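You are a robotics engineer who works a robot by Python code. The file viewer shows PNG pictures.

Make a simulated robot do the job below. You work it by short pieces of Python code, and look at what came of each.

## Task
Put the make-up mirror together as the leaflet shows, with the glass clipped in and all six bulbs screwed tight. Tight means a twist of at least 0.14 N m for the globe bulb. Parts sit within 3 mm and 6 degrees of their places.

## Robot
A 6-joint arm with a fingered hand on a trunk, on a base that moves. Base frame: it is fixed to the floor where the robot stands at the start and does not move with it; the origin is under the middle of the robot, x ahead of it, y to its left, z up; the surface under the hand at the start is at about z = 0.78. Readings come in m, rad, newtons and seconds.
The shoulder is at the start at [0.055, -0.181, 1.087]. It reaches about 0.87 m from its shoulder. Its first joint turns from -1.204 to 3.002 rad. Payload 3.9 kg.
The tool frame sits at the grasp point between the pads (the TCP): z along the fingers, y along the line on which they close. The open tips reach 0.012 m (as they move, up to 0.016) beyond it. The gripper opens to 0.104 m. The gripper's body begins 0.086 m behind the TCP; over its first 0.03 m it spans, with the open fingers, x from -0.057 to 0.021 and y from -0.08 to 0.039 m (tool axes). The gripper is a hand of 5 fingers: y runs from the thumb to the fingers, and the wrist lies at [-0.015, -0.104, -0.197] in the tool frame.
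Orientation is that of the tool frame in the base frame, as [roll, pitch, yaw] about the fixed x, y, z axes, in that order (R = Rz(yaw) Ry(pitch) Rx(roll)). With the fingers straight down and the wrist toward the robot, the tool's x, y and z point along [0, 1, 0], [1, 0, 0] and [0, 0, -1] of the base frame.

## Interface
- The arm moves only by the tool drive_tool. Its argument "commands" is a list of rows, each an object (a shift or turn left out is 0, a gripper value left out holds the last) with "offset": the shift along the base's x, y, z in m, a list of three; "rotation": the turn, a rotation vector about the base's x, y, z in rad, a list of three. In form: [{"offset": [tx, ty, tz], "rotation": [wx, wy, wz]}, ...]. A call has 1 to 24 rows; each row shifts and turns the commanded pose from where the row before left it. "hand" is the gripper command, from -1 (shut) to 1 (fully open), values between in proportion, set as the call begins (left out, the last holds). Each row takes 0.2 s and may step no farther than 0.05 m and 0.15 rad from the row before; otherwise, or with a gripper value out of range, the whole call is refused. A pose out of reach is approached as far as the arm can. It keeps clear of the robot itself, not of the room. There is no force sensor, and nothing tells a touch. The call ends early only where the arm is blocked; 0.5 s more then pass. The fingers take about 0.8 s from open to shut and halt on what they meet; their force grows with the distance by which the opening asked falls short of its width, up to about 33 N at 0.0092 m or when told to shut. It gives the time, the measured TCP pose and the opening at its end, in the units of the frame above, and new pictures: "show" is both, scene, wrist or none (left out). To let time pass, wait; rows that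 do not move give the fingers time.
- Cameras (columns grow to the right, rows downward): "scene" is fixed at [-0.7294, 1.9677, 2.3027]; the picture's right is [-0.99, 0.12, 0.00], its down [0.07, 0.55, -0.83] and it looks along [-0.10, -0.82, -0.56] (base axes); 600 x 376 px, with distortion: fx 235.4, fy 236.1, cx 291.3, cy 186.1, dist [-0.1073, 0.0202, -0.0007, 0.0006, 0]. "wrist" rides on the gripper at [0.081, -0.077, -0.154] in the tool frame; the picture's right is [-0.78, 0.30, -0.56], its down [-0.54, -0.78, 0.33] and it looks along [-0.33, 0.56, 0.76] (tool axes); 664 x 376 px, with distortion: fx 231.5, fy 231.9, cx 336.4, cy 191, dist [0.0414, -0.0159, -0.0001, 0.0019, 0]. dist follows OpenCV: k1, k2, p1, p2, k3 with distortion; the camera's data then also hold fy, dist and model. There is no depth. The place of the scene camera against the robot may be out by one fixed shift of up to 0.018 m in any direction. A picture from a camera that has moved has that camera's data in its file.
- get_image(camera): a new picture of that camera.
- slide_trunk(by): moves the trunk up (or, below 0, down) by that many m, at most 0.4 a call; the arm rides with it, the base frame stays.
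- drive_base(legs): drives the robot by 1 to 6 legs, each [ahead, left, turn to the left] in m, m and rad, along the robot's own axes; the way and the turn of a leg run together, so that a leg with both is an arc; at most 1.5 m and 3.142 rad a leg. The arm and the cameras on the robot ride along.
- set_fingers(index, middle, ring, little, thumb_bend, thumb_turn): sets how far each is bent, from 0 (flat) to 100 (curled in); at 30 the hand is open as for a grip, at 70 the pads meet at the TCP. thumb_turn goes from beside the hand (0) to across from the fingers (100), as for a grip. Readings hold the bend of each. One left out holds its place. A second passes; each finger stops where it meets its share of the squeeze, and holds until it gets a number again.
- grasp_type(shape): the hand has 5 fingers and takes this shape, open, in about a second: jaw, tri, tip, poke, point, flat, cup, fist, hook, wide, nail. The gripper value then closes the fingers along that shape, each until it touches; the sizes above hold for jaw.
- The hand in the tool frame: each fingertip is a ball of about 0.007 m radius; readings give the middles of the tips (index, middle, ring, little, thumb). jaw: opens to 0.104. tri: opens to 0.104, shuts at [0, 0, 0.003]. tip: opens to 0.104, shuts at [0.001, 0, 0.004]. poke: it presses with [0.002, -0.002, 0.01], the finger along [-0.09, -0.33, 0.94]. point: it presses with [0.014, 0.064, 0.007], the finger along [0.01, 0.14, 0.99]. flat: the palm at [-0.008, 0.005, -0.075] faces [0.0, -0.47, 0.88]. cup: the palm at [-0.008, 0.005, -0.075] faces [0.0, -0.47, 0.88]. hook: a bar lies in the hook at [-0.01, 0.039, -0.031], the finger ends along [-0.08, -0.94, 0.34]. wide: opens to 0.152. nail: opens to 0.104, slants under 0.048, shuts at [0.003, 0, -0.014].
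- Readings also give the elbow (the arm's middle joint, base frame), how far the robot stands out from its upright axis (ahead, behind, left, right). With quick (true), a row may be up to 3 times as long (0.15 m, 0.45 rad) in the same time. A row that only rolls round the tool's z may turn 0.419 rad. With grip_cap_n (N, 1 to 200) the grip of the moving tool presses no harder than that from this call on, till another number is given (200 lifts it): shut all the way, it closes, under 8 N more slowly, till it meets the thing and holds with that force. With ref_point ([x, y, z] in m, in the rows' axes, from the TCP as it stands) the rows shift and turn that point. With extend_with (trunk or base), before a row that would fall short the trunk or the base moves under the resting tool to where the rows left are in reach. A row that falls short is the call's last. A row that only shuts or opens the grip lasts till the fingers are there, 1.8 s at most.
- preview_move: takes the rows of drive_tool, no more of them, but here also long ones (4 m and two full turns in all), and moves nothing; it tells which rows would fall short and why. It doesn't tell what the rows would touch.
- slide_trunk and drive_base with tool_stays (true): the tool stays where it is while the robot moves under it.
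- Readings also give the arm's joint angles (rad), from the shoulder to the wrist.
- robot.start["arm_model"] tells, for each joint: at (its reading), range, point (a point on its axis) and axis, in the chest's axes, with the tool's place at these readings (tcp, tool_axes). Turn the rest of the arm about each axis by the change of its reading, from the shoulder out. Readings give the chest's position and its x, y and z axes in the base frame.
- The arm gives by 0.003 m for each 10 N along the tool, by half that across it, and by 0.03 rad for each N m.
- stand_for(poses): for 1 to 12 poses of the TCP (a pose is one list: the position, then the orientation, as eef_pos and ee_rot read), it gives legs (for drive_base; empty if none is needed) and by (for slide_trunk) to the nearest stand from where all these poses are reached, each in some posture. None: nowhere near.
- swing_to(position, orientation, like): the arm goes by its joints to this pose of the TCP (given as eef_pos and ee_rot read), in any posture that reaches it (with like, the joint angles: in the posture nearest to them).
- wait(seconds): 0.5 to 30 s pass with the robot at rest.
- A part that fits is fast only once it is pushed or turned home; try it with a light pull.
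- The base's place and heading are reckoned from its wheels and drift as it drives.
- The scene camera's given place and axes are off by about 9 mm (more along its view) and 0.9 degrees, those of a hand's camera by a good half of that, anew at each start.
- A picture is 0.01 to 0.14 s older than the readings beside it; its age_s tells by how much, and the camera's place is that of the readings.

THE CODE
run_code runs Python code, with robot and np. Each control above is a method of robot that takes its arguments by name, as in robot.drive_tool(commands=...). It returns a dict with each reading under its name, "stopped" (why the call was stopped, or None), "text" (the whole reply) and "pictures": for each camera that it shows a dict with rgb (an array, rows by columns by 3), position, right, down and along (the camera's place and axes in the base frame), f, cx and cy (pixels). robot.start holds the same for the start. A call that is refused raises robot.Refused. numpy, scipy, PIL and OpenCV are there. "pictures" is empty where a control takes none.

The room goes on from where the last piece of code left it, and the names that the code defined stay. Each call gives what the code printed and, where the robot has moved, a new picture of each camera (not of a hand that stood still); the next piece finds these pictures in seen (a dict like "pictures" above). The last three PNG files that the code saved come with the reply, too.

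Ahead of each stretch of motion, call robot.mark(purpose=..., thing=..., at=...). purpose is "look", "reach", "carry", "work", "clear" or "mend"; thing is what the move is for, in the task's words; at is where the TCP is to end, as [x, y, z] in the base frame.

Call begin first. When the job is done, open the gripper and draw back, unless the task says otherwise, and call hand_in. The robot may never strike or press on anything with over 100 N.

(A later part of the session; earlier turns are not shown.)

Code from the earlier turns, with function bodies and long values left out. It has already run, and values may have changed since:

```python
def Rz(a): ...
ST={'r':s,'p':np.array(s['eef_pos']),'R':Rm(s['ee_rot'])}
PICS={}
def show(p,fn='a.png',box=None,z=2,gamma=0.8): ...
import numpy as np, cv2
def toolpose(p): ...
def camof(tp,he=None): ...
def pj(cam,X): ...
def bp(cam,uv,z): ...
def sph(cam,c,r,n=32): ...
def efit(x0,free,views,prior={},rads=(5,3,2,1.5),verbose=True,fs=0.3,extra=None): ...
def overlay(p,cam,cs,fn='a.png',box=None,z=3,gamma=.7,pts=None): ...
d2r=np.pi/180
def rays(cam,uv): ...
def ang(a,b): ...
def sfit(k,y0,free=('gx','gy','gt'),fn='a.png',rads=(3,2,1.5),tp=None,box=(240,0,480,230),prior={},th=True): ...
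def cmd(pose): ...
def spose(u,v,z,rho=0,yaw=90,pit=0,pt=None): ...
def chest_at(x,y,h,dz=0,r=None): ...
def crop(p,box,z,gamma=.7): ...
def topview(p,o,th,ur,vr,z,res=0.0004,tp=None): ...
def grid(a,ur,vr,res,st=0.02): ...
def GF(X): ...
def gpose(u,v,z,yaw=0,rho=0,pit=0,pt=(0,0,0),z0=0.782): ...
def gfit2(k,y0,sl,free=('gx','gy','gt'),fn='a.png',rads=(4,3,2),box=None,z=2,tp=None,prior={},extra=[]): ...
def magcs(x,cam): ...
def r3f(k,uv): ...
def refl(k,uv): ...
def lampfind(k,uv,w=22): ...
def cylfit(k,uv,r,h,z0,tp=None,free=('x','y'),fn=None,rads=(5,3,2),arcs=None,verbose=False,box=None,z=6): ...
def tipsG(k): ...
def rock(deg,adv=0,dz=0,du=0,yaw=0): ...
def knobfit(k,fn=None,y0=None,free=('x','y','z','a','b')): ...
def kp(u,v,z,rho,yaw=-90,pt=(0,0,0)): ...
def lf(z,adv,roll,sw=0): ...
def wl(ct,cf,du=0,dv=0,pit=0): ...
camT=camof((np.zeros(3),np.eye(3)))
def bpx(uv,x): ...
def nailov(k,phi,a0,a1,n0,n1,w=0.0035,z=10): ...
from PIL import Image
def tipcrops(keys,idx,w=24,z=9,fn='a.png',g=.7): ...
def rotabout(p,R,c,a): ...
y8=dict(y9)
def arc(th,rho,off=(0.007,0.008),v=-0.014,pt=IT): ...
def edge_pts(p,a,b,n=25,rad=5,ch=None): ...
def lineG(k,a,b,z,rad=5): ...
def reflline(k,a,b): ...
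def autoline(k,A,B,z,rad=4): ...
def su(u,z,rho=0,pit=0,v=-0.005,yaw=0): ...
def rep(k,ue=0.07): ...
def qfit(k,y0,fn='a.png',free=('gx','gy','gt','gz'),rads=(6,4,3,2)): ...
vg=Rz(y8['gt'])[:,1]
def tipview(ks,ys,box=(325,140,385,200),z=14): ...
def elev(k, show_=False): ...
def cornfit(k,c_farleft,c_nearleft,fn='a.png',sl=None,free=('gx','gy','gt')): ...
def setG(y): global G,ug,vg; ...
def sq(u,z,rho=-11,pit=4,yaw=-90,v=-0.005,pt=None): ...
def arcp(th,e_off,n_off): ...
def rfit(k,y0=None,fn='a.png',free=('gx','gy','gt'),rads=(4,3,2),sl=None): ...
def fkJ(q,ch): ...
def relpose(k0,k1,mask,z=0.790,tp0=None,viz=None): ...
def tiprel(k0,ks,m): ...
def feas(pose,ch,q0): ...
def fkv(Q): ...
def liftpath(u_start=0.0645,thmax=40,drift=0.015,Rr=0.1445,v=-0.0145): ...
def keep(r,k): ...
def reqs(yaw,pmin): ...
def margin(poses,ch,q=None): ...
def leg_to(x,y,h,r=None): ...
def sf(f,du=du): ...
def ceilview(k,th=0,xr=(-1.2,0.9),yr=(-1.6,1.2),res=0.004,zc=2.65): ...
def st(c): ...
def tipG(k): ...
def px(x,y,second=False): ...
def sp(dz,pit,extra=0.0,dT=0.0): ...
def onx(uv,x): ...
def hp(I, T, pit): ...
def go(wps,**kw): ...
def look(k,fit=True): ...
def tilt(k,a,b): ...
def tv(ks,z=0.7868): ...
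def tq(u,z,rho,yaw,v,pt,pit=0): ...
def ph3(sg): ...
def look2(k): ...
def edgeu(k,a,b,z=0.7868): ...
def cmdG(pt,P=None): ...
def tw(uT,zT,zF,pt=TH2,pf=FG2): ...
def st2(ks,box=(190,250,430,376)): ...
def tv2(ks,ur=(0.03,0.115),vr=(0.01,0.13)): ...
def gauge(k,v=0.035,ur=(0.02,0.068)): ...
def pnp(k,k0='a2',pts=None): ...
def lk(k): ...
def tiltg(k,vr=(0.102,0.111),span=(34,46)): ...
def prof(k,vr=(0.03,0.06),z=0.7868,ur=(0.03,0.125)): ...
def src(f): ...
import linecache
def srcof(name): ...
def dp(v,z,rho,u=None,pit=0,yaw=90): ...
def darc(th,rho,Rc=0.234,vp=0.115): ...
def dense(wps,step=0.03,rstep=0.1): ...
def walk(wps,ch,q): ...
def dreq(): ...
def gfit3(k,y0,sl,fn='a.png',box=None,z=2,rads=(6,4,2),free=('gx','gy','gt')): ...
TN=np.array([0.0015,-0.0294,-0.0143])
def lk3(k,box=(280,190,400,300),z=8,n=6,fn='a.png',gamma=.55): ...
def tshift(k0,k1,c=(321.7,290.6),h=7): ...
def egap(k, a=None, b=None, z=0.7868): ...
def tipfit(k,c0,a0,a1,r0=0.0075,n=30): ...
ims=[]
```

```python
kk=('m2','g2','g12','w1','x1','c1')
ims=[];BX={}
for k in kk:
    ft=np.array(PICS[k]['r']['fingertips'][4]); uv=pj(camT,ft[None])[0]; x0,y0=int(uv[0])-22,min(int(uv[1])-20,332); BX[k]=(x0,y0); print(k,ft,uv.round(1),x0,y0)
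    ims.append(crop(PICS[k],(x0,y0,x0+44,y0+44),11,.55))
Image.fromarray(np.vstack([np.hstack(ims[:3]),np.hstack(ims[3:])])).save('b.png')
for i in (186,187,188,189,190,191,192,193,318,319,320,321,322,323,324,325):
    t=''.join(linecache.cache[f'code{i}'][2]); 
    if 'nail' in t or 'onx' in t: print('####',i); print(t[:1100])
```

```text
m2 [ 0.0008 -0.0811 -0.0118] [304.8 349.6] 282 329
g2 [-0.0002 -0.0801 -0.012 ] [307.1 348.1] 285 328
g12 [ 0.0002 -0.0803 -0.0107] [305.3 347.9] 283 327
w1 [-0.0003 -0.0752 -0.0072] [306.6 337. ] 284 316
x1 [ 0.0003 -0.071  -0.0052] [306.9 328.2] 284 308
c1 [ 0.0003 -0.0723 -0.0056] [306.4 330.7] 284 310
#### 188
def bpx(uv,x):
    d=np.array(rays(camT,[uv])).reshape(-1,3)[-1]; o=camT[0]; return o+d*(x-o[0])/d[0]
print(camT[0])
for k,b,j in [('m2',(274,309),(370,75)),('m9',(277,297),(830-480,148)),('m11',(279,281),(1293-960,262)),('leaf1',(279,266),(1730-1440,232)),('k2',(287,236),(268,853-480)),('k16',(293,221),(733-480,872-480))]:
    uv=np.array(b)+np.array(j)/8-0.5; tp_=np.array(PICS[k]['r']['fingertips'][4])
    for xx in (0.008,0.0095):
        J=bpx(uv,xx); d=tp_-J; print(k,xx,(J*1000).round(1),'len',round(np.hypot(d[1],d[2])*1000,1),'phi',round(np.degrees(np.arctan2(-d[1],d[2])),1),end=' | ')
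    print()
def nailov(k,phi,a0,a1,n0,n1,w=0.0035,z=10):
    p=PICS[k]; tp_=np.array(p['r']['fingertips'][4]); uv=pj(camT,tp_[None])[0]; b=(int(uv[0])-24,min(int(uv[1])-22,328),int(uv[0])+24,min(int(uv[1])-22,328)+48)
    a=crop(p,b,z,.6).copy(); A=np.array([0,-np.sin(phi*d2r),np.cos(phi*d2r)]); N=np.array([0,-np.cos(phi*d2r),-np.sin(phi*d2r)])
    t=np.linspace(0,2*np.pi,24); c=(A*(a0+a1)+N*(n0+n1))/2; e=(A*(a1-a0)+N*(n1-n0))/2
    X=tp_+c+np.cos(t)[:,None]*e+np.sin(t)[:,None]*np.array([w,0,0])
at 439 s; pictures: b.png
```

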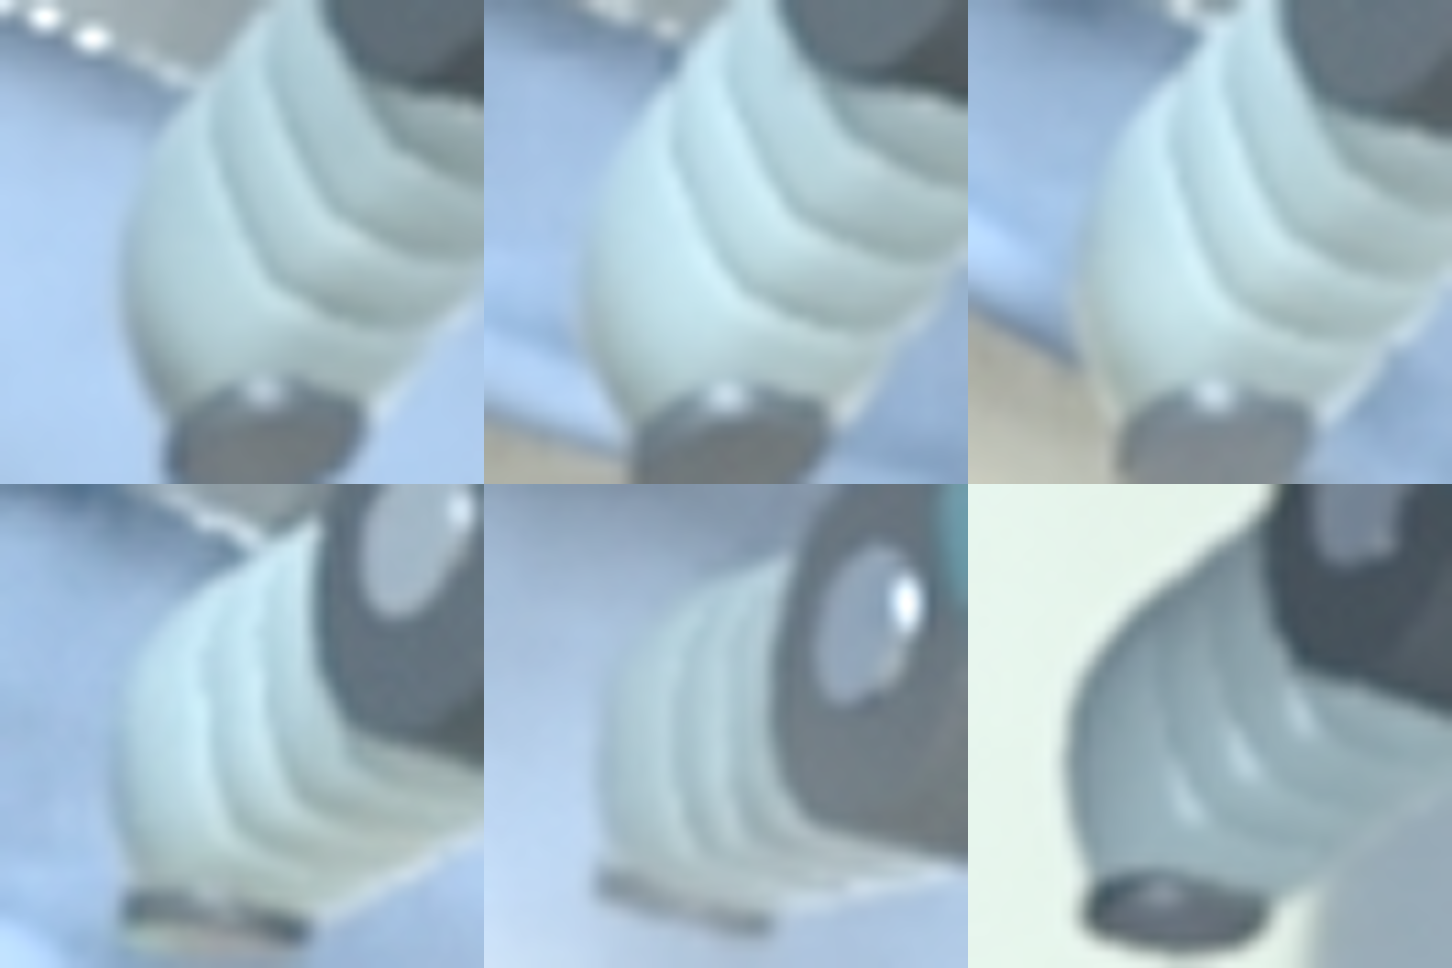

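```python
e=edgeu('c8',(285,239),(318,257)); print(e); VE=-0.1035
robot.mark(purpose='mend',thing='glass: rock the thumb nail under its right edge',at=[float(a) for a in dp(VE+0.01,-0.006,20)[0]])
go([dp(VE-0.012,0.017,0)+(0.012,),dp(VE-0.011,0.006,0)+(0.006,),dp(VE-0.007,-0.0075,0)+(0.005,),dp(VE+0.006,-0.0075,1)+(0.004,),dp(VE+0.009,-0.008,8)+(0.004,0.04)])
lk3('d1',box=(250,140,400,310),z=6); print(tshift('c5','d1',h=6),tshift('c5','d1',c=(333,266),h=6))
Image.fromarray(np.hstack([crop(PICS[k],(320,10,460,200),5,.8) for k in ('c7','d1')])).save('b.png')
```

```text
[[ -66.  -103.6  786.8]
 [ -38.  -102.8  786.8]]
STOPPED/SHORT stopped in row 12: the arm was blocked; the commanded pose is now the measured one  : [[0.9171, 0.3986, -0.0048], [-0.3986, 0.9171, 0.0032], [0.0057, -0.0011, 1.0]]
stopped in row 12: the arm was blocked; the commanded pose is now the measured one
t 441.5 pos [0.4965, 0.5245, 0.7751] rot [-3.131, 0.01, -3.077] gap 0.023 q [0.148, 0.571, 0.0, 1.37, 1.183, -1.401, -1.4] stopped stopped in row 12: the arm was blocked; the commanded pose is now the measured one
TEXT>> stopped in row 12: the arm was blocked; the commanded pose is now the measured one
d1 7 tcp [0.495  0.5243 0.7758] err mm [-1.5131 -0.1709  0.7   ] rot err [ 0.0006  0.004  -0.0016]
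ft [[5.2, -12.2, -48.6], [1.9, -29.4, -14.3]] bend [95.0, 93.0, 95.0, 96.0, 42.0, 100.0] tips [[-29.6, -85.3, 41.0], [-26.1, -102.9, 6.9]]
(array([-0.29,  0.57]), np.float32(0.38)) (array([-0.05,  0.38]), np.float32(0.3))
at 441 s; pictures: scene, wrist, a.png, b.png
```

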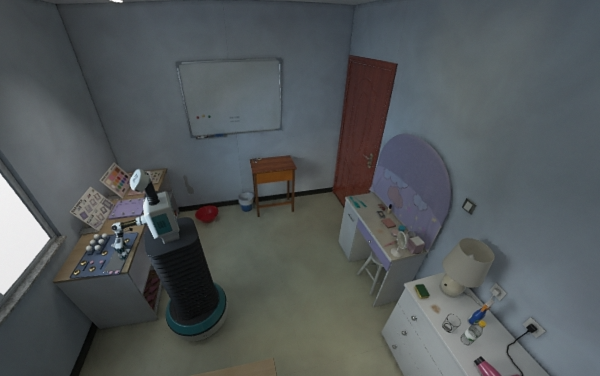

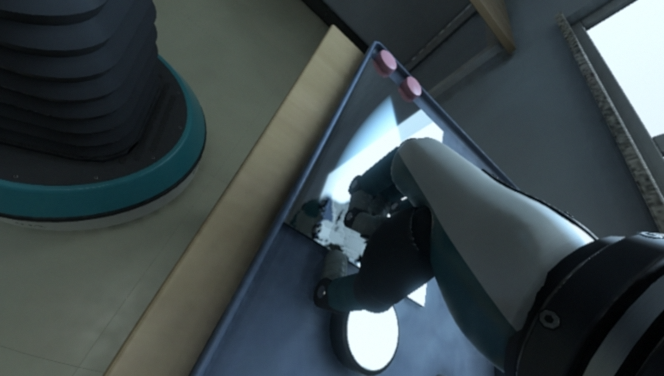

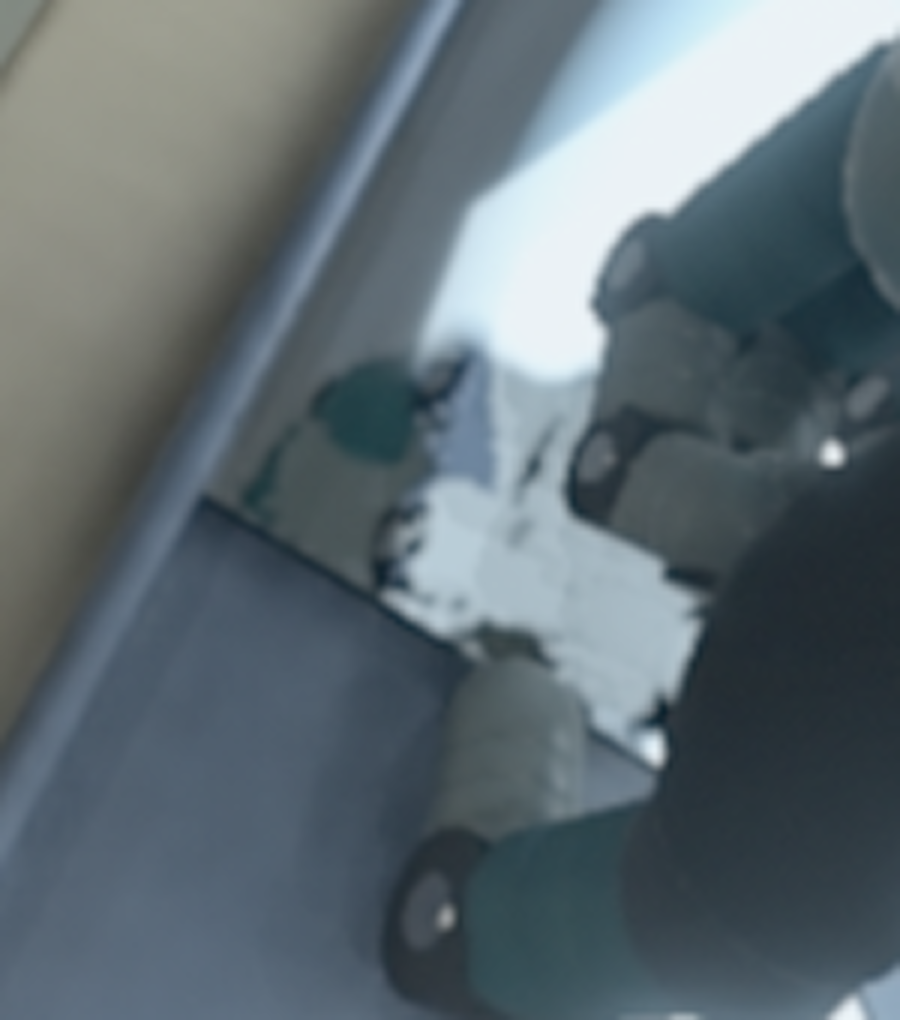

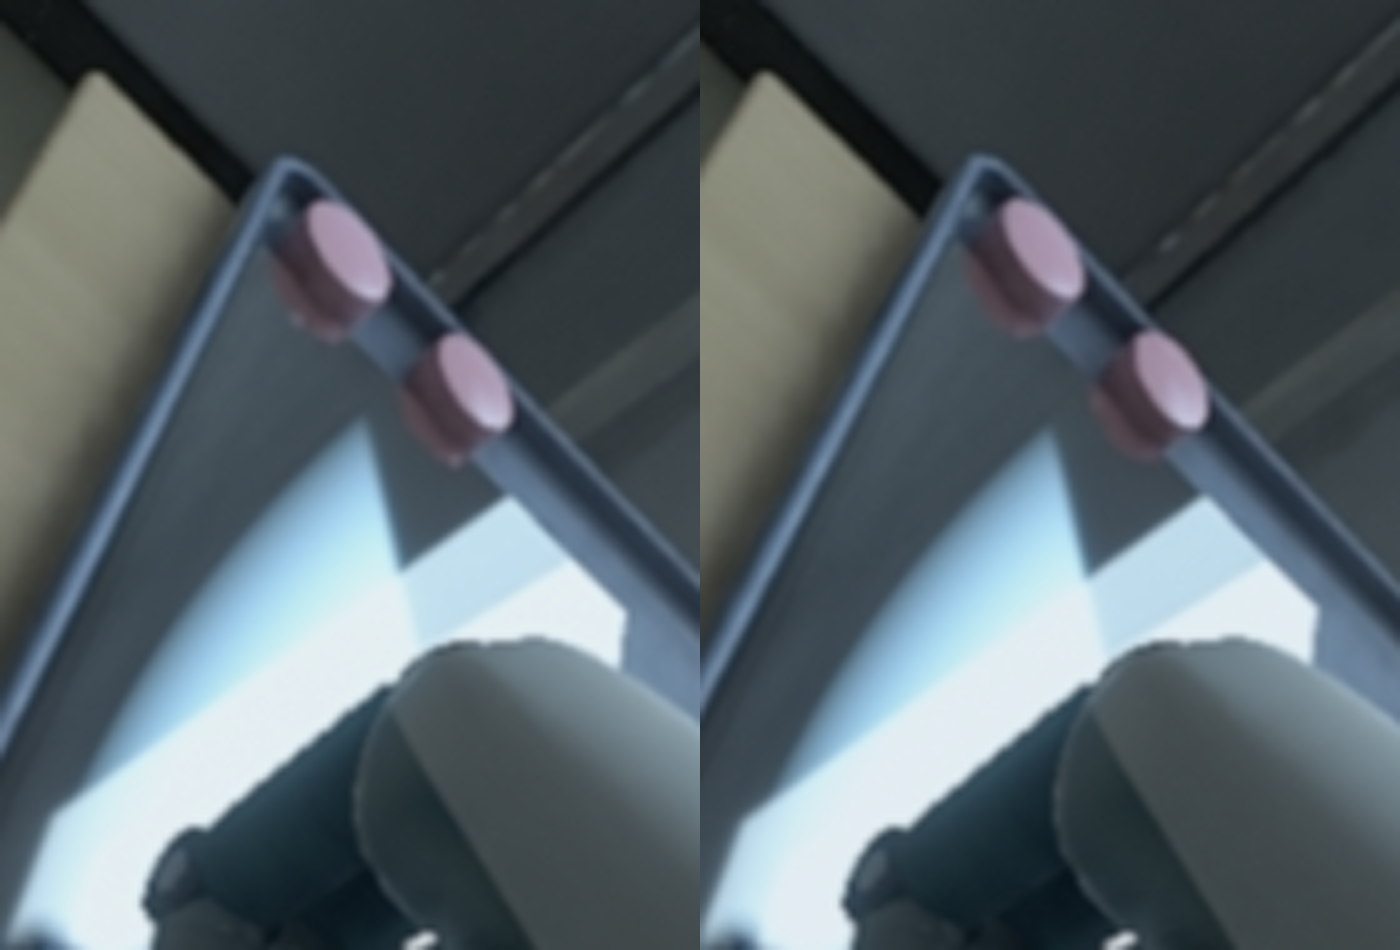

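```python
VE=-0.0975
go([dp(VE-0.003,-0.002,0.5)+(0.005,),dp(VE+0.003,-0.002,1)+(0.004,),dp(VE+0.0055,-0.0025,11)+(0.004,0.045)])
lk3('d2',box=(250,140,400,310),z=6); print(tshift('c5','d2',h=6),tshift('c5','d2',c=(333,266),h=6))
Image.fromarray(np.hstack([crop(PICS[k],(320,10,460,230),5,.8) for k in ('c7','d2')])).save('b.png')
```

```text
t 443.5 pos [0.4923, 0.5325, 0.7825] rot [2.965, 0.008, -3.07] gap 0.0237 q [0.161, 0.62, 0.0, 1.271, 1.435, -1.384, -1.531] stopped None
  err mm [ 2.7 -4.8  8.3] rad [-0.015 -0.009  0.004]
d2 7 tcp [0.4902 0.5319 0.7807] err mm [ 0.5717 -5.4034  6.5665] rot err [-0.0163 -0.0064  0.0039]
ft [[5.2, -12.2, -48.6], [-1.2, -29.4, -14.6]] bend [95.0, 93.0, 95.0, 96.0, 42.0, 100.0] tips [[-33.6, -86.2, 42.9], [-27.0, -97.2, 6.5]]
(array([2.86, 1.92]), np.float32(0.61)) (array([-4.27, -1.16]), np.float32(0.48))
at 443 s; pictures: scene, wrist, a.png, b.png
```

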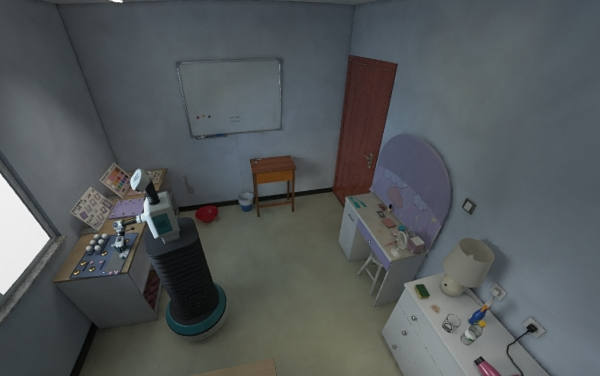

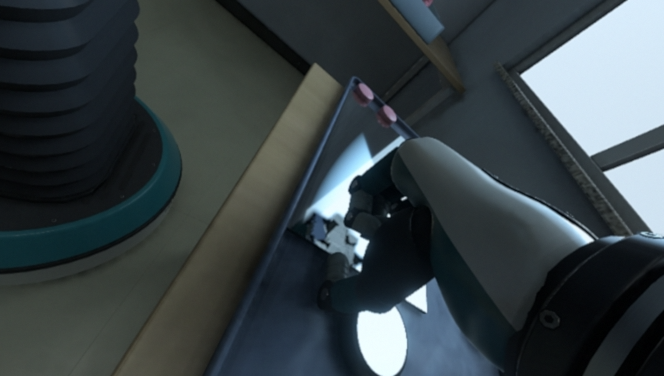

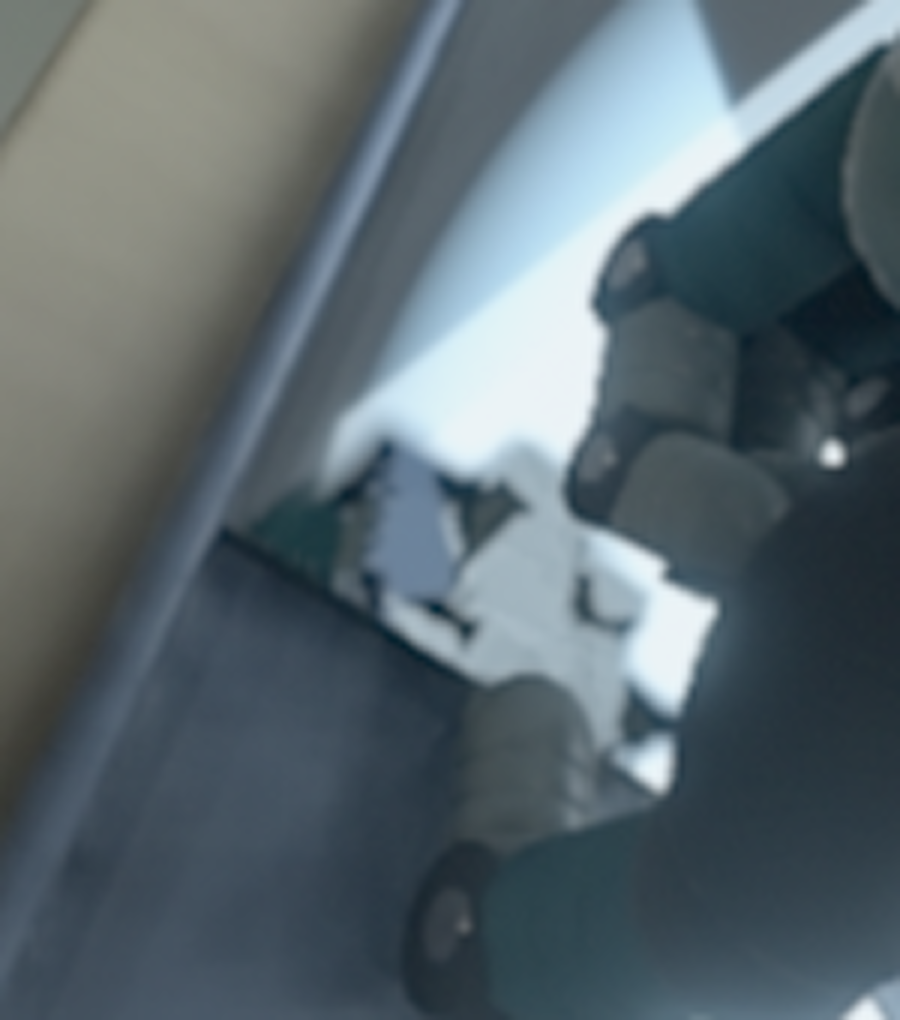

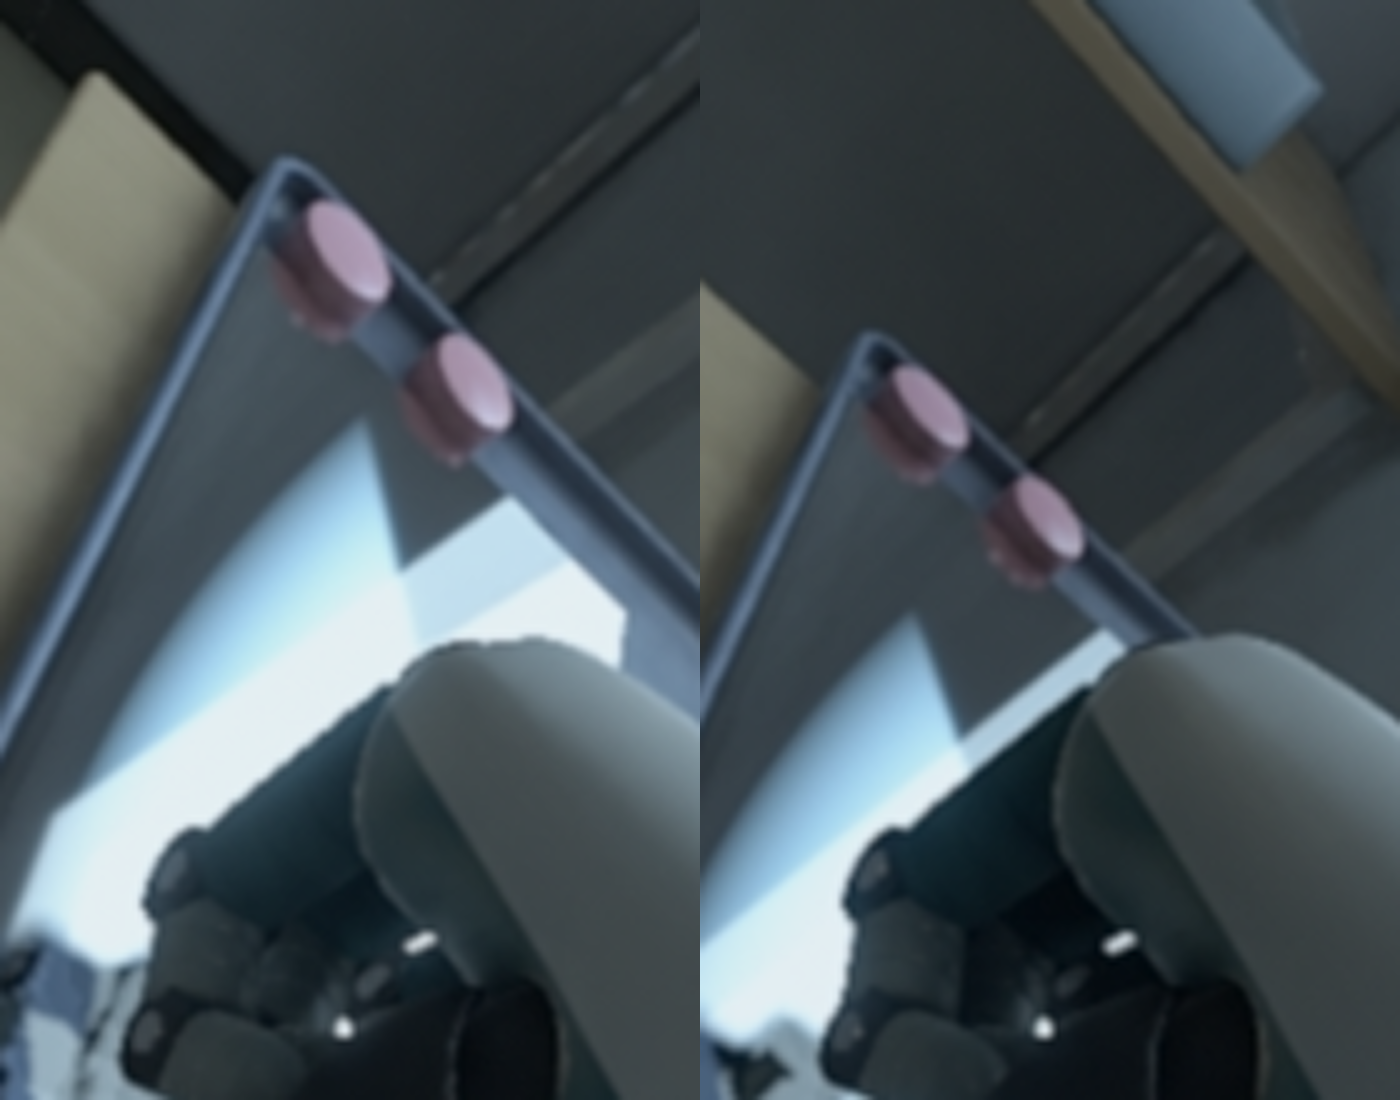

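```python
def wcorner(k,guess):
    # the corner where the window's lower reflected boundary meets its side boundary
    p=PICS[k]; g=p['rgb'].mean(2).astype(np.float32); c=np.array([[guess]],np.float32)
    cv2.cornerSubPix(g,c,(5,5),(-1,-1),(3,50,0.001)); return c[0,0]
gs=dict(c3=(407.5,112.5),c4=(400,123.5),c5=(399.5,122.5),c6=(400,123.5),c7=(399.5,124),c8=(396.5,129),d1=(397,125),d2=(371.5,157))
RY={}
for k,g in gs.items():
    c=wcorner(k,g); cam=camof(toolpose(PICS[k])); d=rays(cam,[c])[0]; d/=np.linalg.norm(d); RY[k]=(cam[0],d); dg=d@Rz(y8['gt'])
    print(k,c.round(1),GF(cam[0]).round(4),'az',np.degrees(np.arctan2(dg[0],dg[1])).round(2),'el',np.degrees(np.arcsin(dg[2])).round(2))
```

```text
c3 [407.4 112.3] [-0.1034 -0.1711  0.956 ] az 24.31 el -31.09
c4 [399.6 123.2] [-0.1073 -0.1782  0.9276] az 24.47 el -29.43
c5 [399.8 122.7] [-0.1082 -0.1781  0.9287] az 24.52 el -29.38
c6 [399.7 123.5] [-0.1081 -0.1658  0.929 ] az 24.71 el -29.7
c7 [399.6 123.6] [-0.1089 -0.1566  0.9296] az 24.87 el -30.0
c8 [396.2 128.4] [-0.1082 -0.1529  0.9387] az 24.92 el -30.67
d1 [396.9 125. ] [-0.1038 -0.1511  0.9279] az 24.76 el -29.95
d2 [371.5 157. ] [-0.107  -0.1707  0.916 ] az 24.48 el -29.16
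at 443 s; pictures: none, as the robot has not moved
```

```python
go([dp(VE+0.0085,-0.0015,26,u=-0.030)+(0.004,0.05)])
lk3('d3',box=(250,140,400,310),z=6)
show(PICS['d3'],'b.png',box=(280,60,480,300),z=4)
```

```text
t 445.0 pos [0.4938, 0.5352, 0.7936] rot [2.73, 0.01, -3.075] gap 0.0255 q [0.241, 0.651, 0.0, 1.033, 1.71, -1.454, -1.74] stopped None
  err mm [ 3.5 -6.3 10. ] rad [-0.041 -0.013 -0.002]
d3 7 tcp [0.492  0.5376 0.793 ] err mm [ 1.6167 -3.9174  9.3277] rot err [-0.0417 -0.0084  0.0008]
ft [[5.2, -12.2, -48.6], [0.6, -31.2, -13.4]] bend [95.0, 93.0, 95.0, 96.0, 40.0, 100.0] tips [[-31.5, -90.8, 49.1], [-26.7, -94.1, 9.3]]
at 445 s; pictures: scene, wrist, a.png, b.png
```

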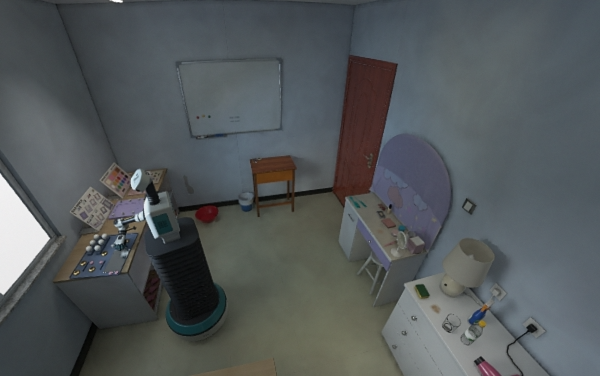

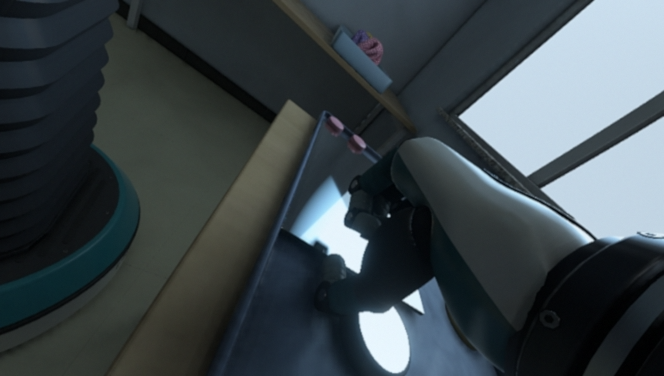

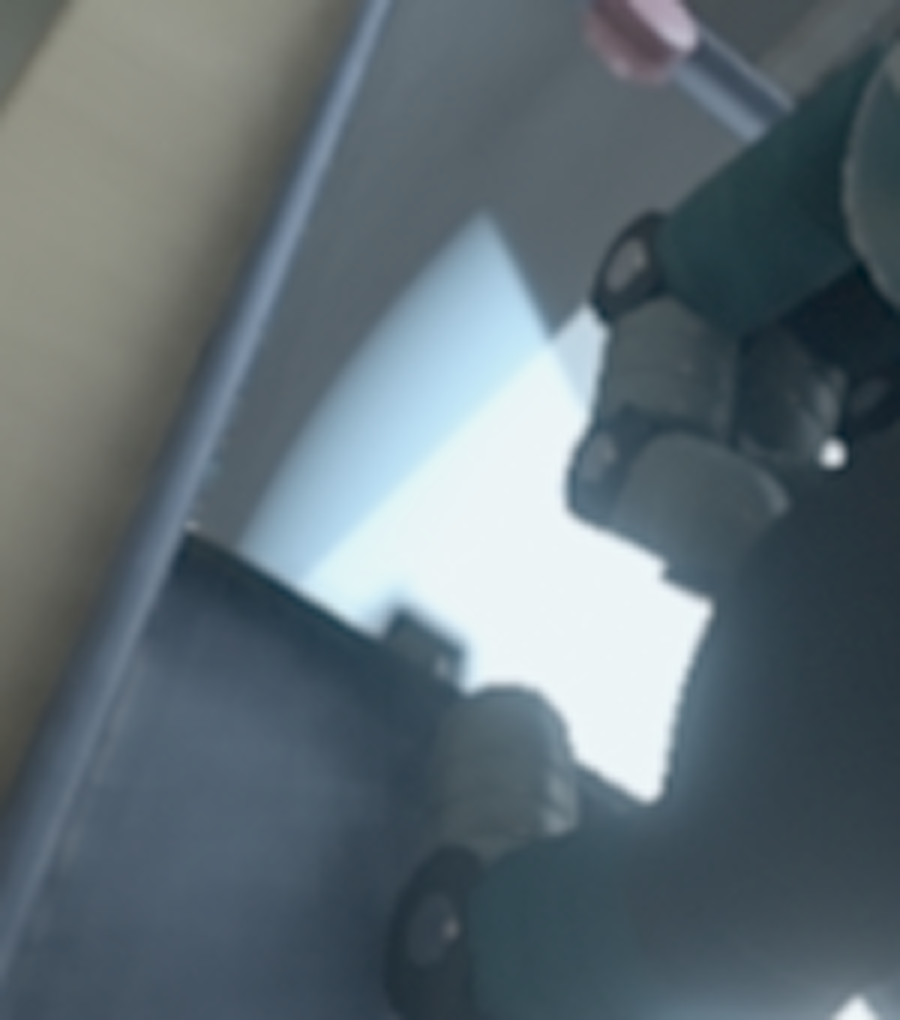

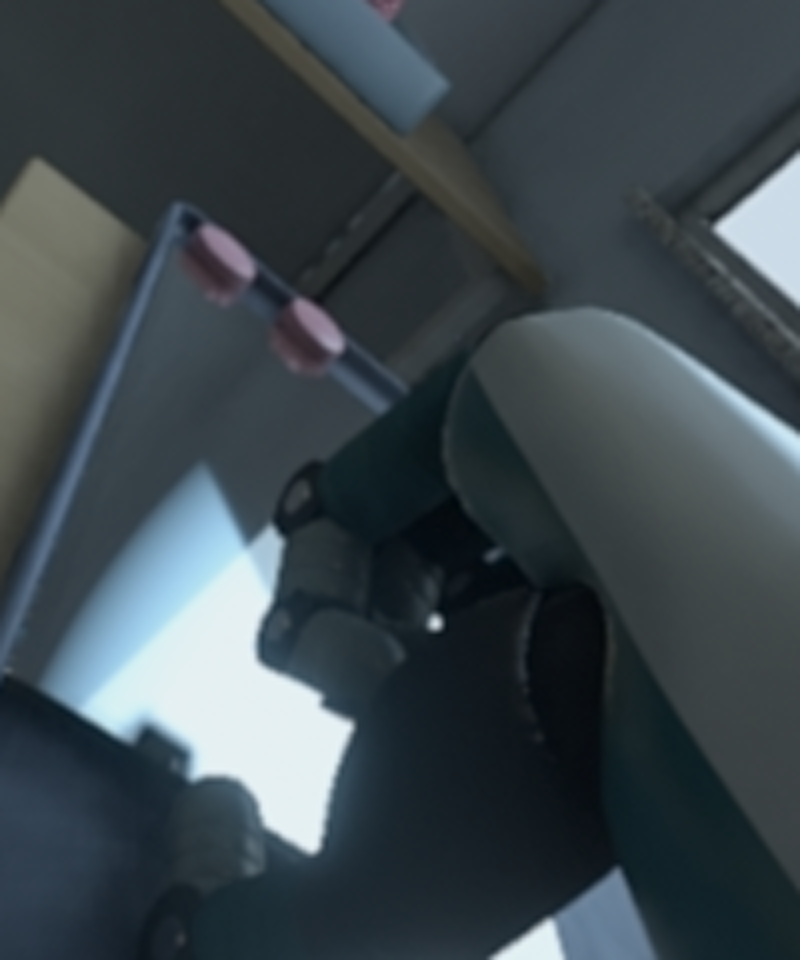

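```python
def wray(k,g):
    c=wcorner(k,g); cam=camof(toolpose(PICS[k])); d=rays(cam,[c])[0]; d/=np.linalg.norm(d); RY[k]=(cam[0],d); dg=d@Rz(y8['gt']); o=GF(cam[0])
    el=np.degrees(np.arcsin(dg[2])); pred=-29.43-52*(o[2]-0.9276)-23*(o[1]+0.1782)
    print(k,c.round(1),o.round(4),'az',np.degrees(np.arctan2(dg[0],dg[1])).round(2),'el',el.round(2),'flat would be',pred.round(2),'-> edge lift mm',round((pred-el)/2*d2r*230,1))
wray('d3',(341,197.5)); wray('d2',(371.5,157))
Image.fromarray(np.hstack([crop(PICS[k],(265,205,375,290),7,.45) for k in ('d2','d3')])).save('a.png')
```

```text
d3 [341.2 196.3] [-0.1051 -0.1938  0.8999] az 24.32 el -28.65 flat would be -27.63 -> edge lift mm 2.0
d2 [371.5 157. ] [-0.107  -0.1707  0.916 ] az 24.48 el -29.16 flat would be -29.0 -> edge lift mm 0.3
at 445 s; pictures: a.png
```

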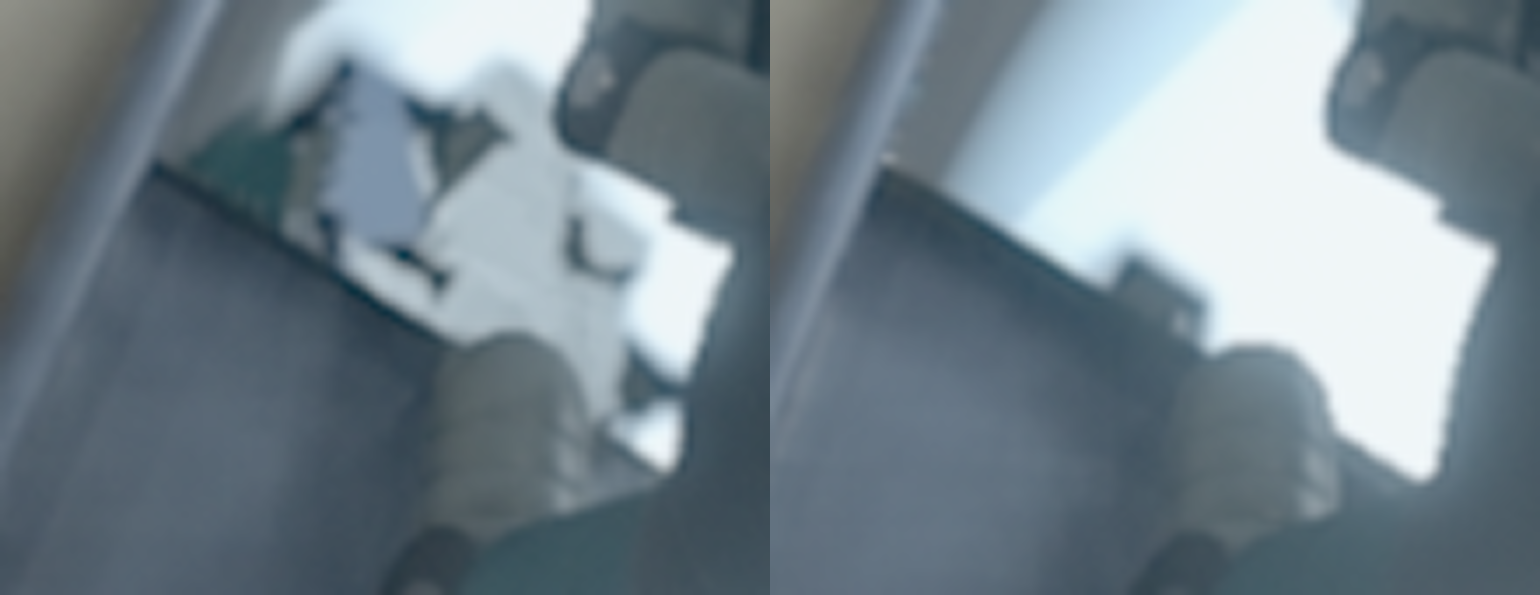

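```python
def edge_rel(k,segs,c0):
    # plane through the camera and the glass's top edge, against the thumb ball's centre; in the (v,z) section through the thumb
    p=PICS[k]; t,R=toolpose(p); cam=camof((t,R)); uv=np.vstack([edge_pts(p,a,b,n=12,rad=2.5) for a,b in segs]); d=rays(cam,uv); d/=np.linalg.norm(d,axis=1,keepdims=True)
    n=np.linalg.svd(d)[2][-1]; C=t+R@np.array(c0); n=n*np.sign(n@vg); nv,nz=n@vg,n[2]; s=(cam[0]-C)@n
    print(k,'edge line: %.3f*gap + %.3f*dz = %.2f mm'%(nv,nz,s*1000),' gap at dz=-2,-4,-6:',[(round((s*1000-nz*z)/nv,2)) for z in (-2,-4,-6)],'res',np.abs(d@n).max().round(4))
def tipfit2(k,c0,a0,a1,r=0.0077,z=None):
    p=PICS[k]; X,T=sph(camT,np.array(c0),r,72); uv=pj(camT,X); cc=pj(camT,np.array([c0]))[0]; an=np.degrees(np.arctan2(-(uv[:,1]-cc[1]),uv[:,0]-cc[0])); m=(an>a0)&(an<a1)
    def f(x):
        X,T=sph(camT,np.array([x['x'],x['y'],c0[2]]),r,72); return camT,[('t',X[m],T[m],dict(thr=1.0))]
    y=efit(dict(x=c0[0],y=c0[1]),['x','y'],[(p,f)],rads=(3,2,1.5),verbose=False)
    return (y['x'],y['y'],c0[2]),overlay(p,camT,f(y)[1],None,box=(305,235,365,285),z=8,gamma=.5)
ims=[]
for k,c0,segs in [('c5',(0.0015,-0.0294,-0.0145),[((318,233),(332,241)),((340,246),(360,257))]),('c6',(0.0015,-0.030,-0.0145),[((314,244.5),(322,249)),((349,264),(360,270))]),('c7',(0.0015,-0.030,-0.0145),[((313,245),(322,250.5)),((349,265.5),(360,272))]),('d2',(-0.001,-0.030,-0.0145),[((315,245),(327,252)),((353,267),(359,271))]),('d3',(0.0006,-0.0312,-0.0138),[((291,232),(310,244)),((348,267),(357,273))])]:
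    c,a=tipfit2(k,c0,10,110); ims.append(a); print(np.round(c,4)); edge_rel(k,segs,c)
Image.fromarray(np.vstack([np.hstack(ims[:3]),np.hstack(ims[3:]+[ims[0]*0])])).save('a.png')
```

```text
[ 0.0006 -0.0289 -0.0145]
c5 edge line: 0.916*gap + 0.401*dz = 10.61 mm  gap at dz=-2,-4,-6: [np.float64(12.45), np.float64(13.33), np.float64(14.2)] res 0.0015
[ 0.0028 -0.029  -0.0145]
c6 edge line: 0.937*gap + 0.351*dz = 3.61 mm  gap at dz=-2,-4,-6: [np.float64(4.6), np.float64(5.35), np.float64(6.1)] res 0.0008
[ 0.0016 -0.0302 -0.0145]
c7 edge line: 0.939*gap + 0.343*dz = 3.66 mm  gap at dz=-2,-4,-6: [np.float64(4.63), np.float64(5.36), np.float64(6.09)] res 0.0019
[-0.001  -0.0301 -0.0145]
d2 edge line: 0.850*gap + 0.527*dz = 3.25 mm  gap at dz=-2,-4,-6: [np.float64(5.07), np.float64(6.31), np.float64(7.55)] res 0.0014
[ 0.0008 -0.0321 -0.0138]
d3 edge line: 0.711*gap + 0.703*dz = 3.62 mm  gap at dz=-2,-4,-6: [np.float64(7.07), np.float64(9.04), np.float64(11.02)] res 0.0008
at 445 s; pictures: a.png
```

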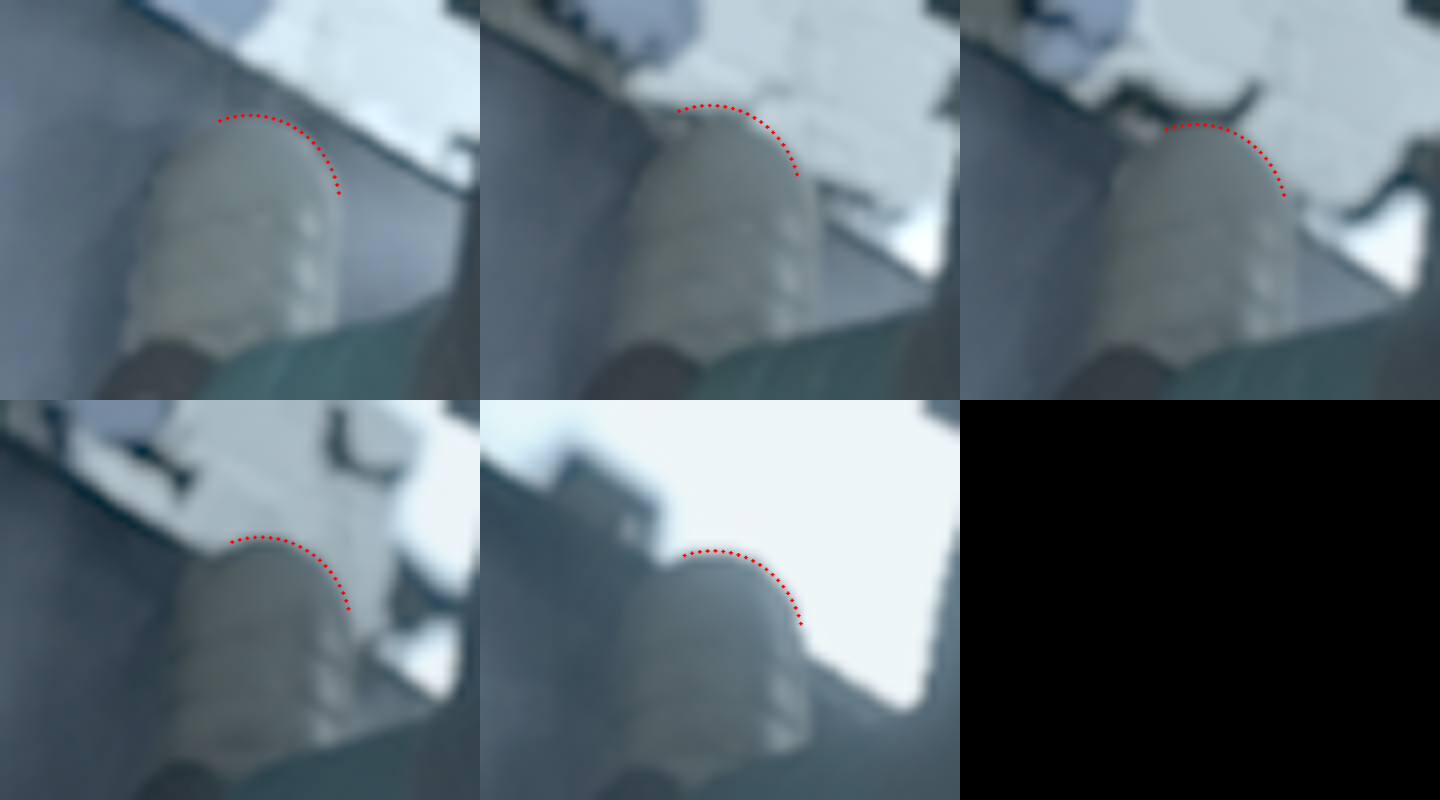

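```python
go([dp(VE+0.0088,0.009,29,u=-0.028)+(0.003,0.05),dp(VE+0.0105,0.0185,32,u=-0.027)+(0.003,0.05)])
lk3('d4',box=(250,140,400,310),z=6)
show(PICS['d4'],'b.png',box=(230,60,480,330),z=4)
```

```text
t 447.3 pos [0.4939, 0.5437, 0.8056] rot [2.577, 0.002, -3.073] gap 0.0247 q [0.291, 0.656, 0.0, 0.899, 1.852, -1.538, -1.834] stopped None
  err mm [ 0.7  0.2 -1.5] rad [ 0.006 -0.002  0.001]
d4 7 tcp [0.4912 0.5426 0.8045] err mm [-2.0274 -0.9075 -2.5492] rot err [0.0045 0.0051 0.0008]
ft [[5.2, -12.2, -48.6], [0.4, -29.9, -13.9]] bend [95.0, 93.0, 95.0, 96.0, 41.0, 100.0] tips [[-31.6, -91.4, 55.6], [-27.0, -87.8, 16.8]]
at 447 s; pictures: scene, wrist, a.png, b.png
```

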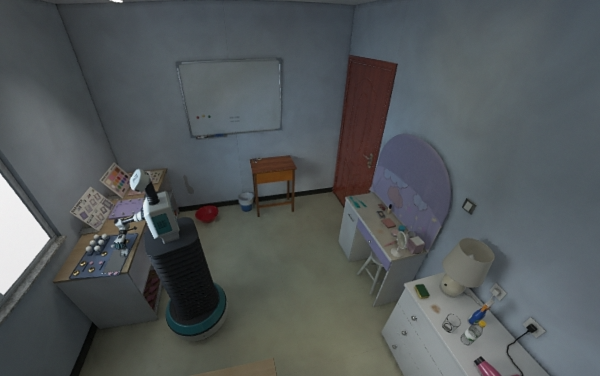

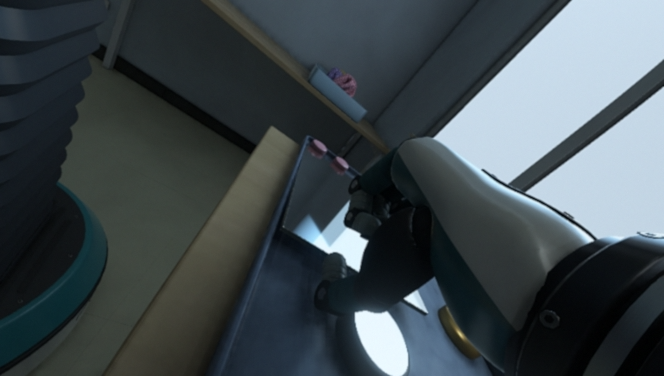

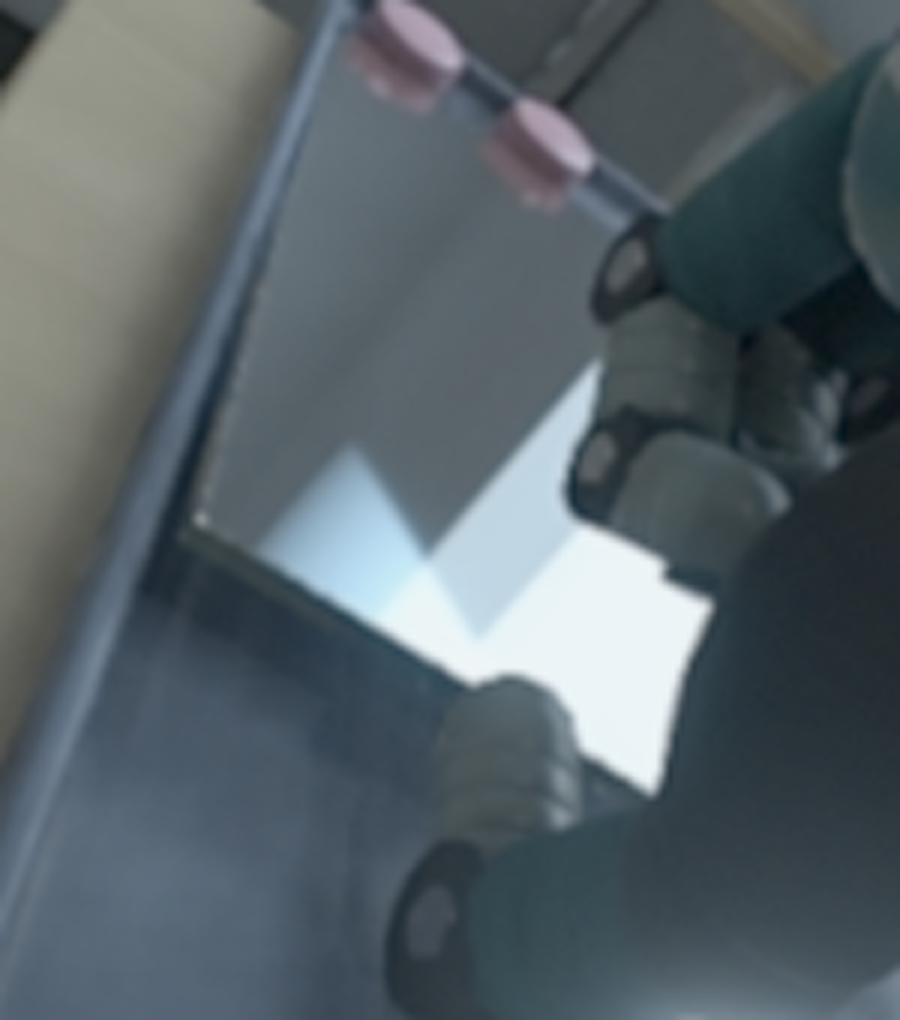

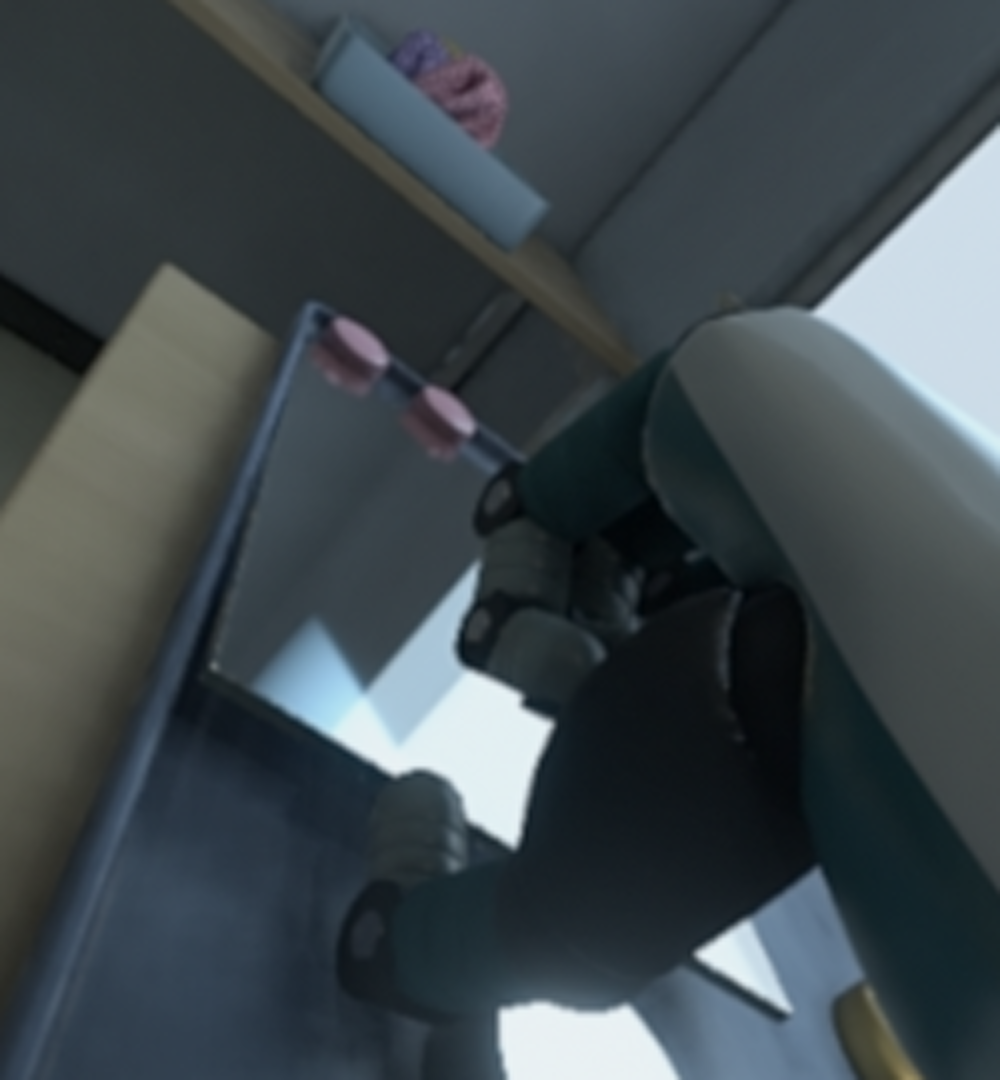

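```python
wray('d4',(321,232.5))
c,a=tipfit2('d4',(0.0006,-0.0302,-0.0141),10,110); print(np.round(c,4)); edge_rel('d4',[((292,233),(326,252)),((348,266),(357,271))],c); Image.fromarray(a).save('a.png')
p=PICS['d4']; cam=camof(toolpose(p))
print('corners',GF(bp(cam,[(283.3,226.3),(427,313.3)],0.7868+0.011)).round(4))
print('clips',GF(bp(cam,[(319,146.3),(340.5,162.3)],0.7945)).round(4),'tray corner',GF(bp(cam,[(308.5,136)],0.792)).round(4),'bench corner',bp(cam,[(271.5,125.5)],0.78))
print('mag',GF(bp(cam,[(381,344)],0.796)).round(4))
print(cmdG(TN), ST['r']['joint angles'])
```

```text
d4 [320.5 232.7] [-0.1045 -0.2034  0.8908] az 25.14 el -30.81 flat would be -26.94 -> edge lift mm 7.8
[ 0.0007 -0.0311 -0.0141]
d4 edge line: 0.594*gap + 0.804*dz = 3.62 mm  gap at dz=-2,-4,-6: [np.float64(8.82), np.float64(11.53), np.float64(14.24)] res 0.001
corners [[-0.0687 -0.0782  0.7978]
 [ 0.0733 -0.0837  0.7978]]
clips [[-0.044   0.1466  0.7945]
 [-0.0007  0.1468  0.7945]] tray corner [[-0.0638  0.1675  0.792 ]] bench corner [[0.3877 0.7273 0.78  ]]
mag [[ 0.0091 -0.1268  0.796 ]]
[-0.027  -0.087   0.0185] [0.291, 0.656, 0.0, 0.899, 1.852, -1.538, -1.834]
at 447 s; pictures: a.png
```

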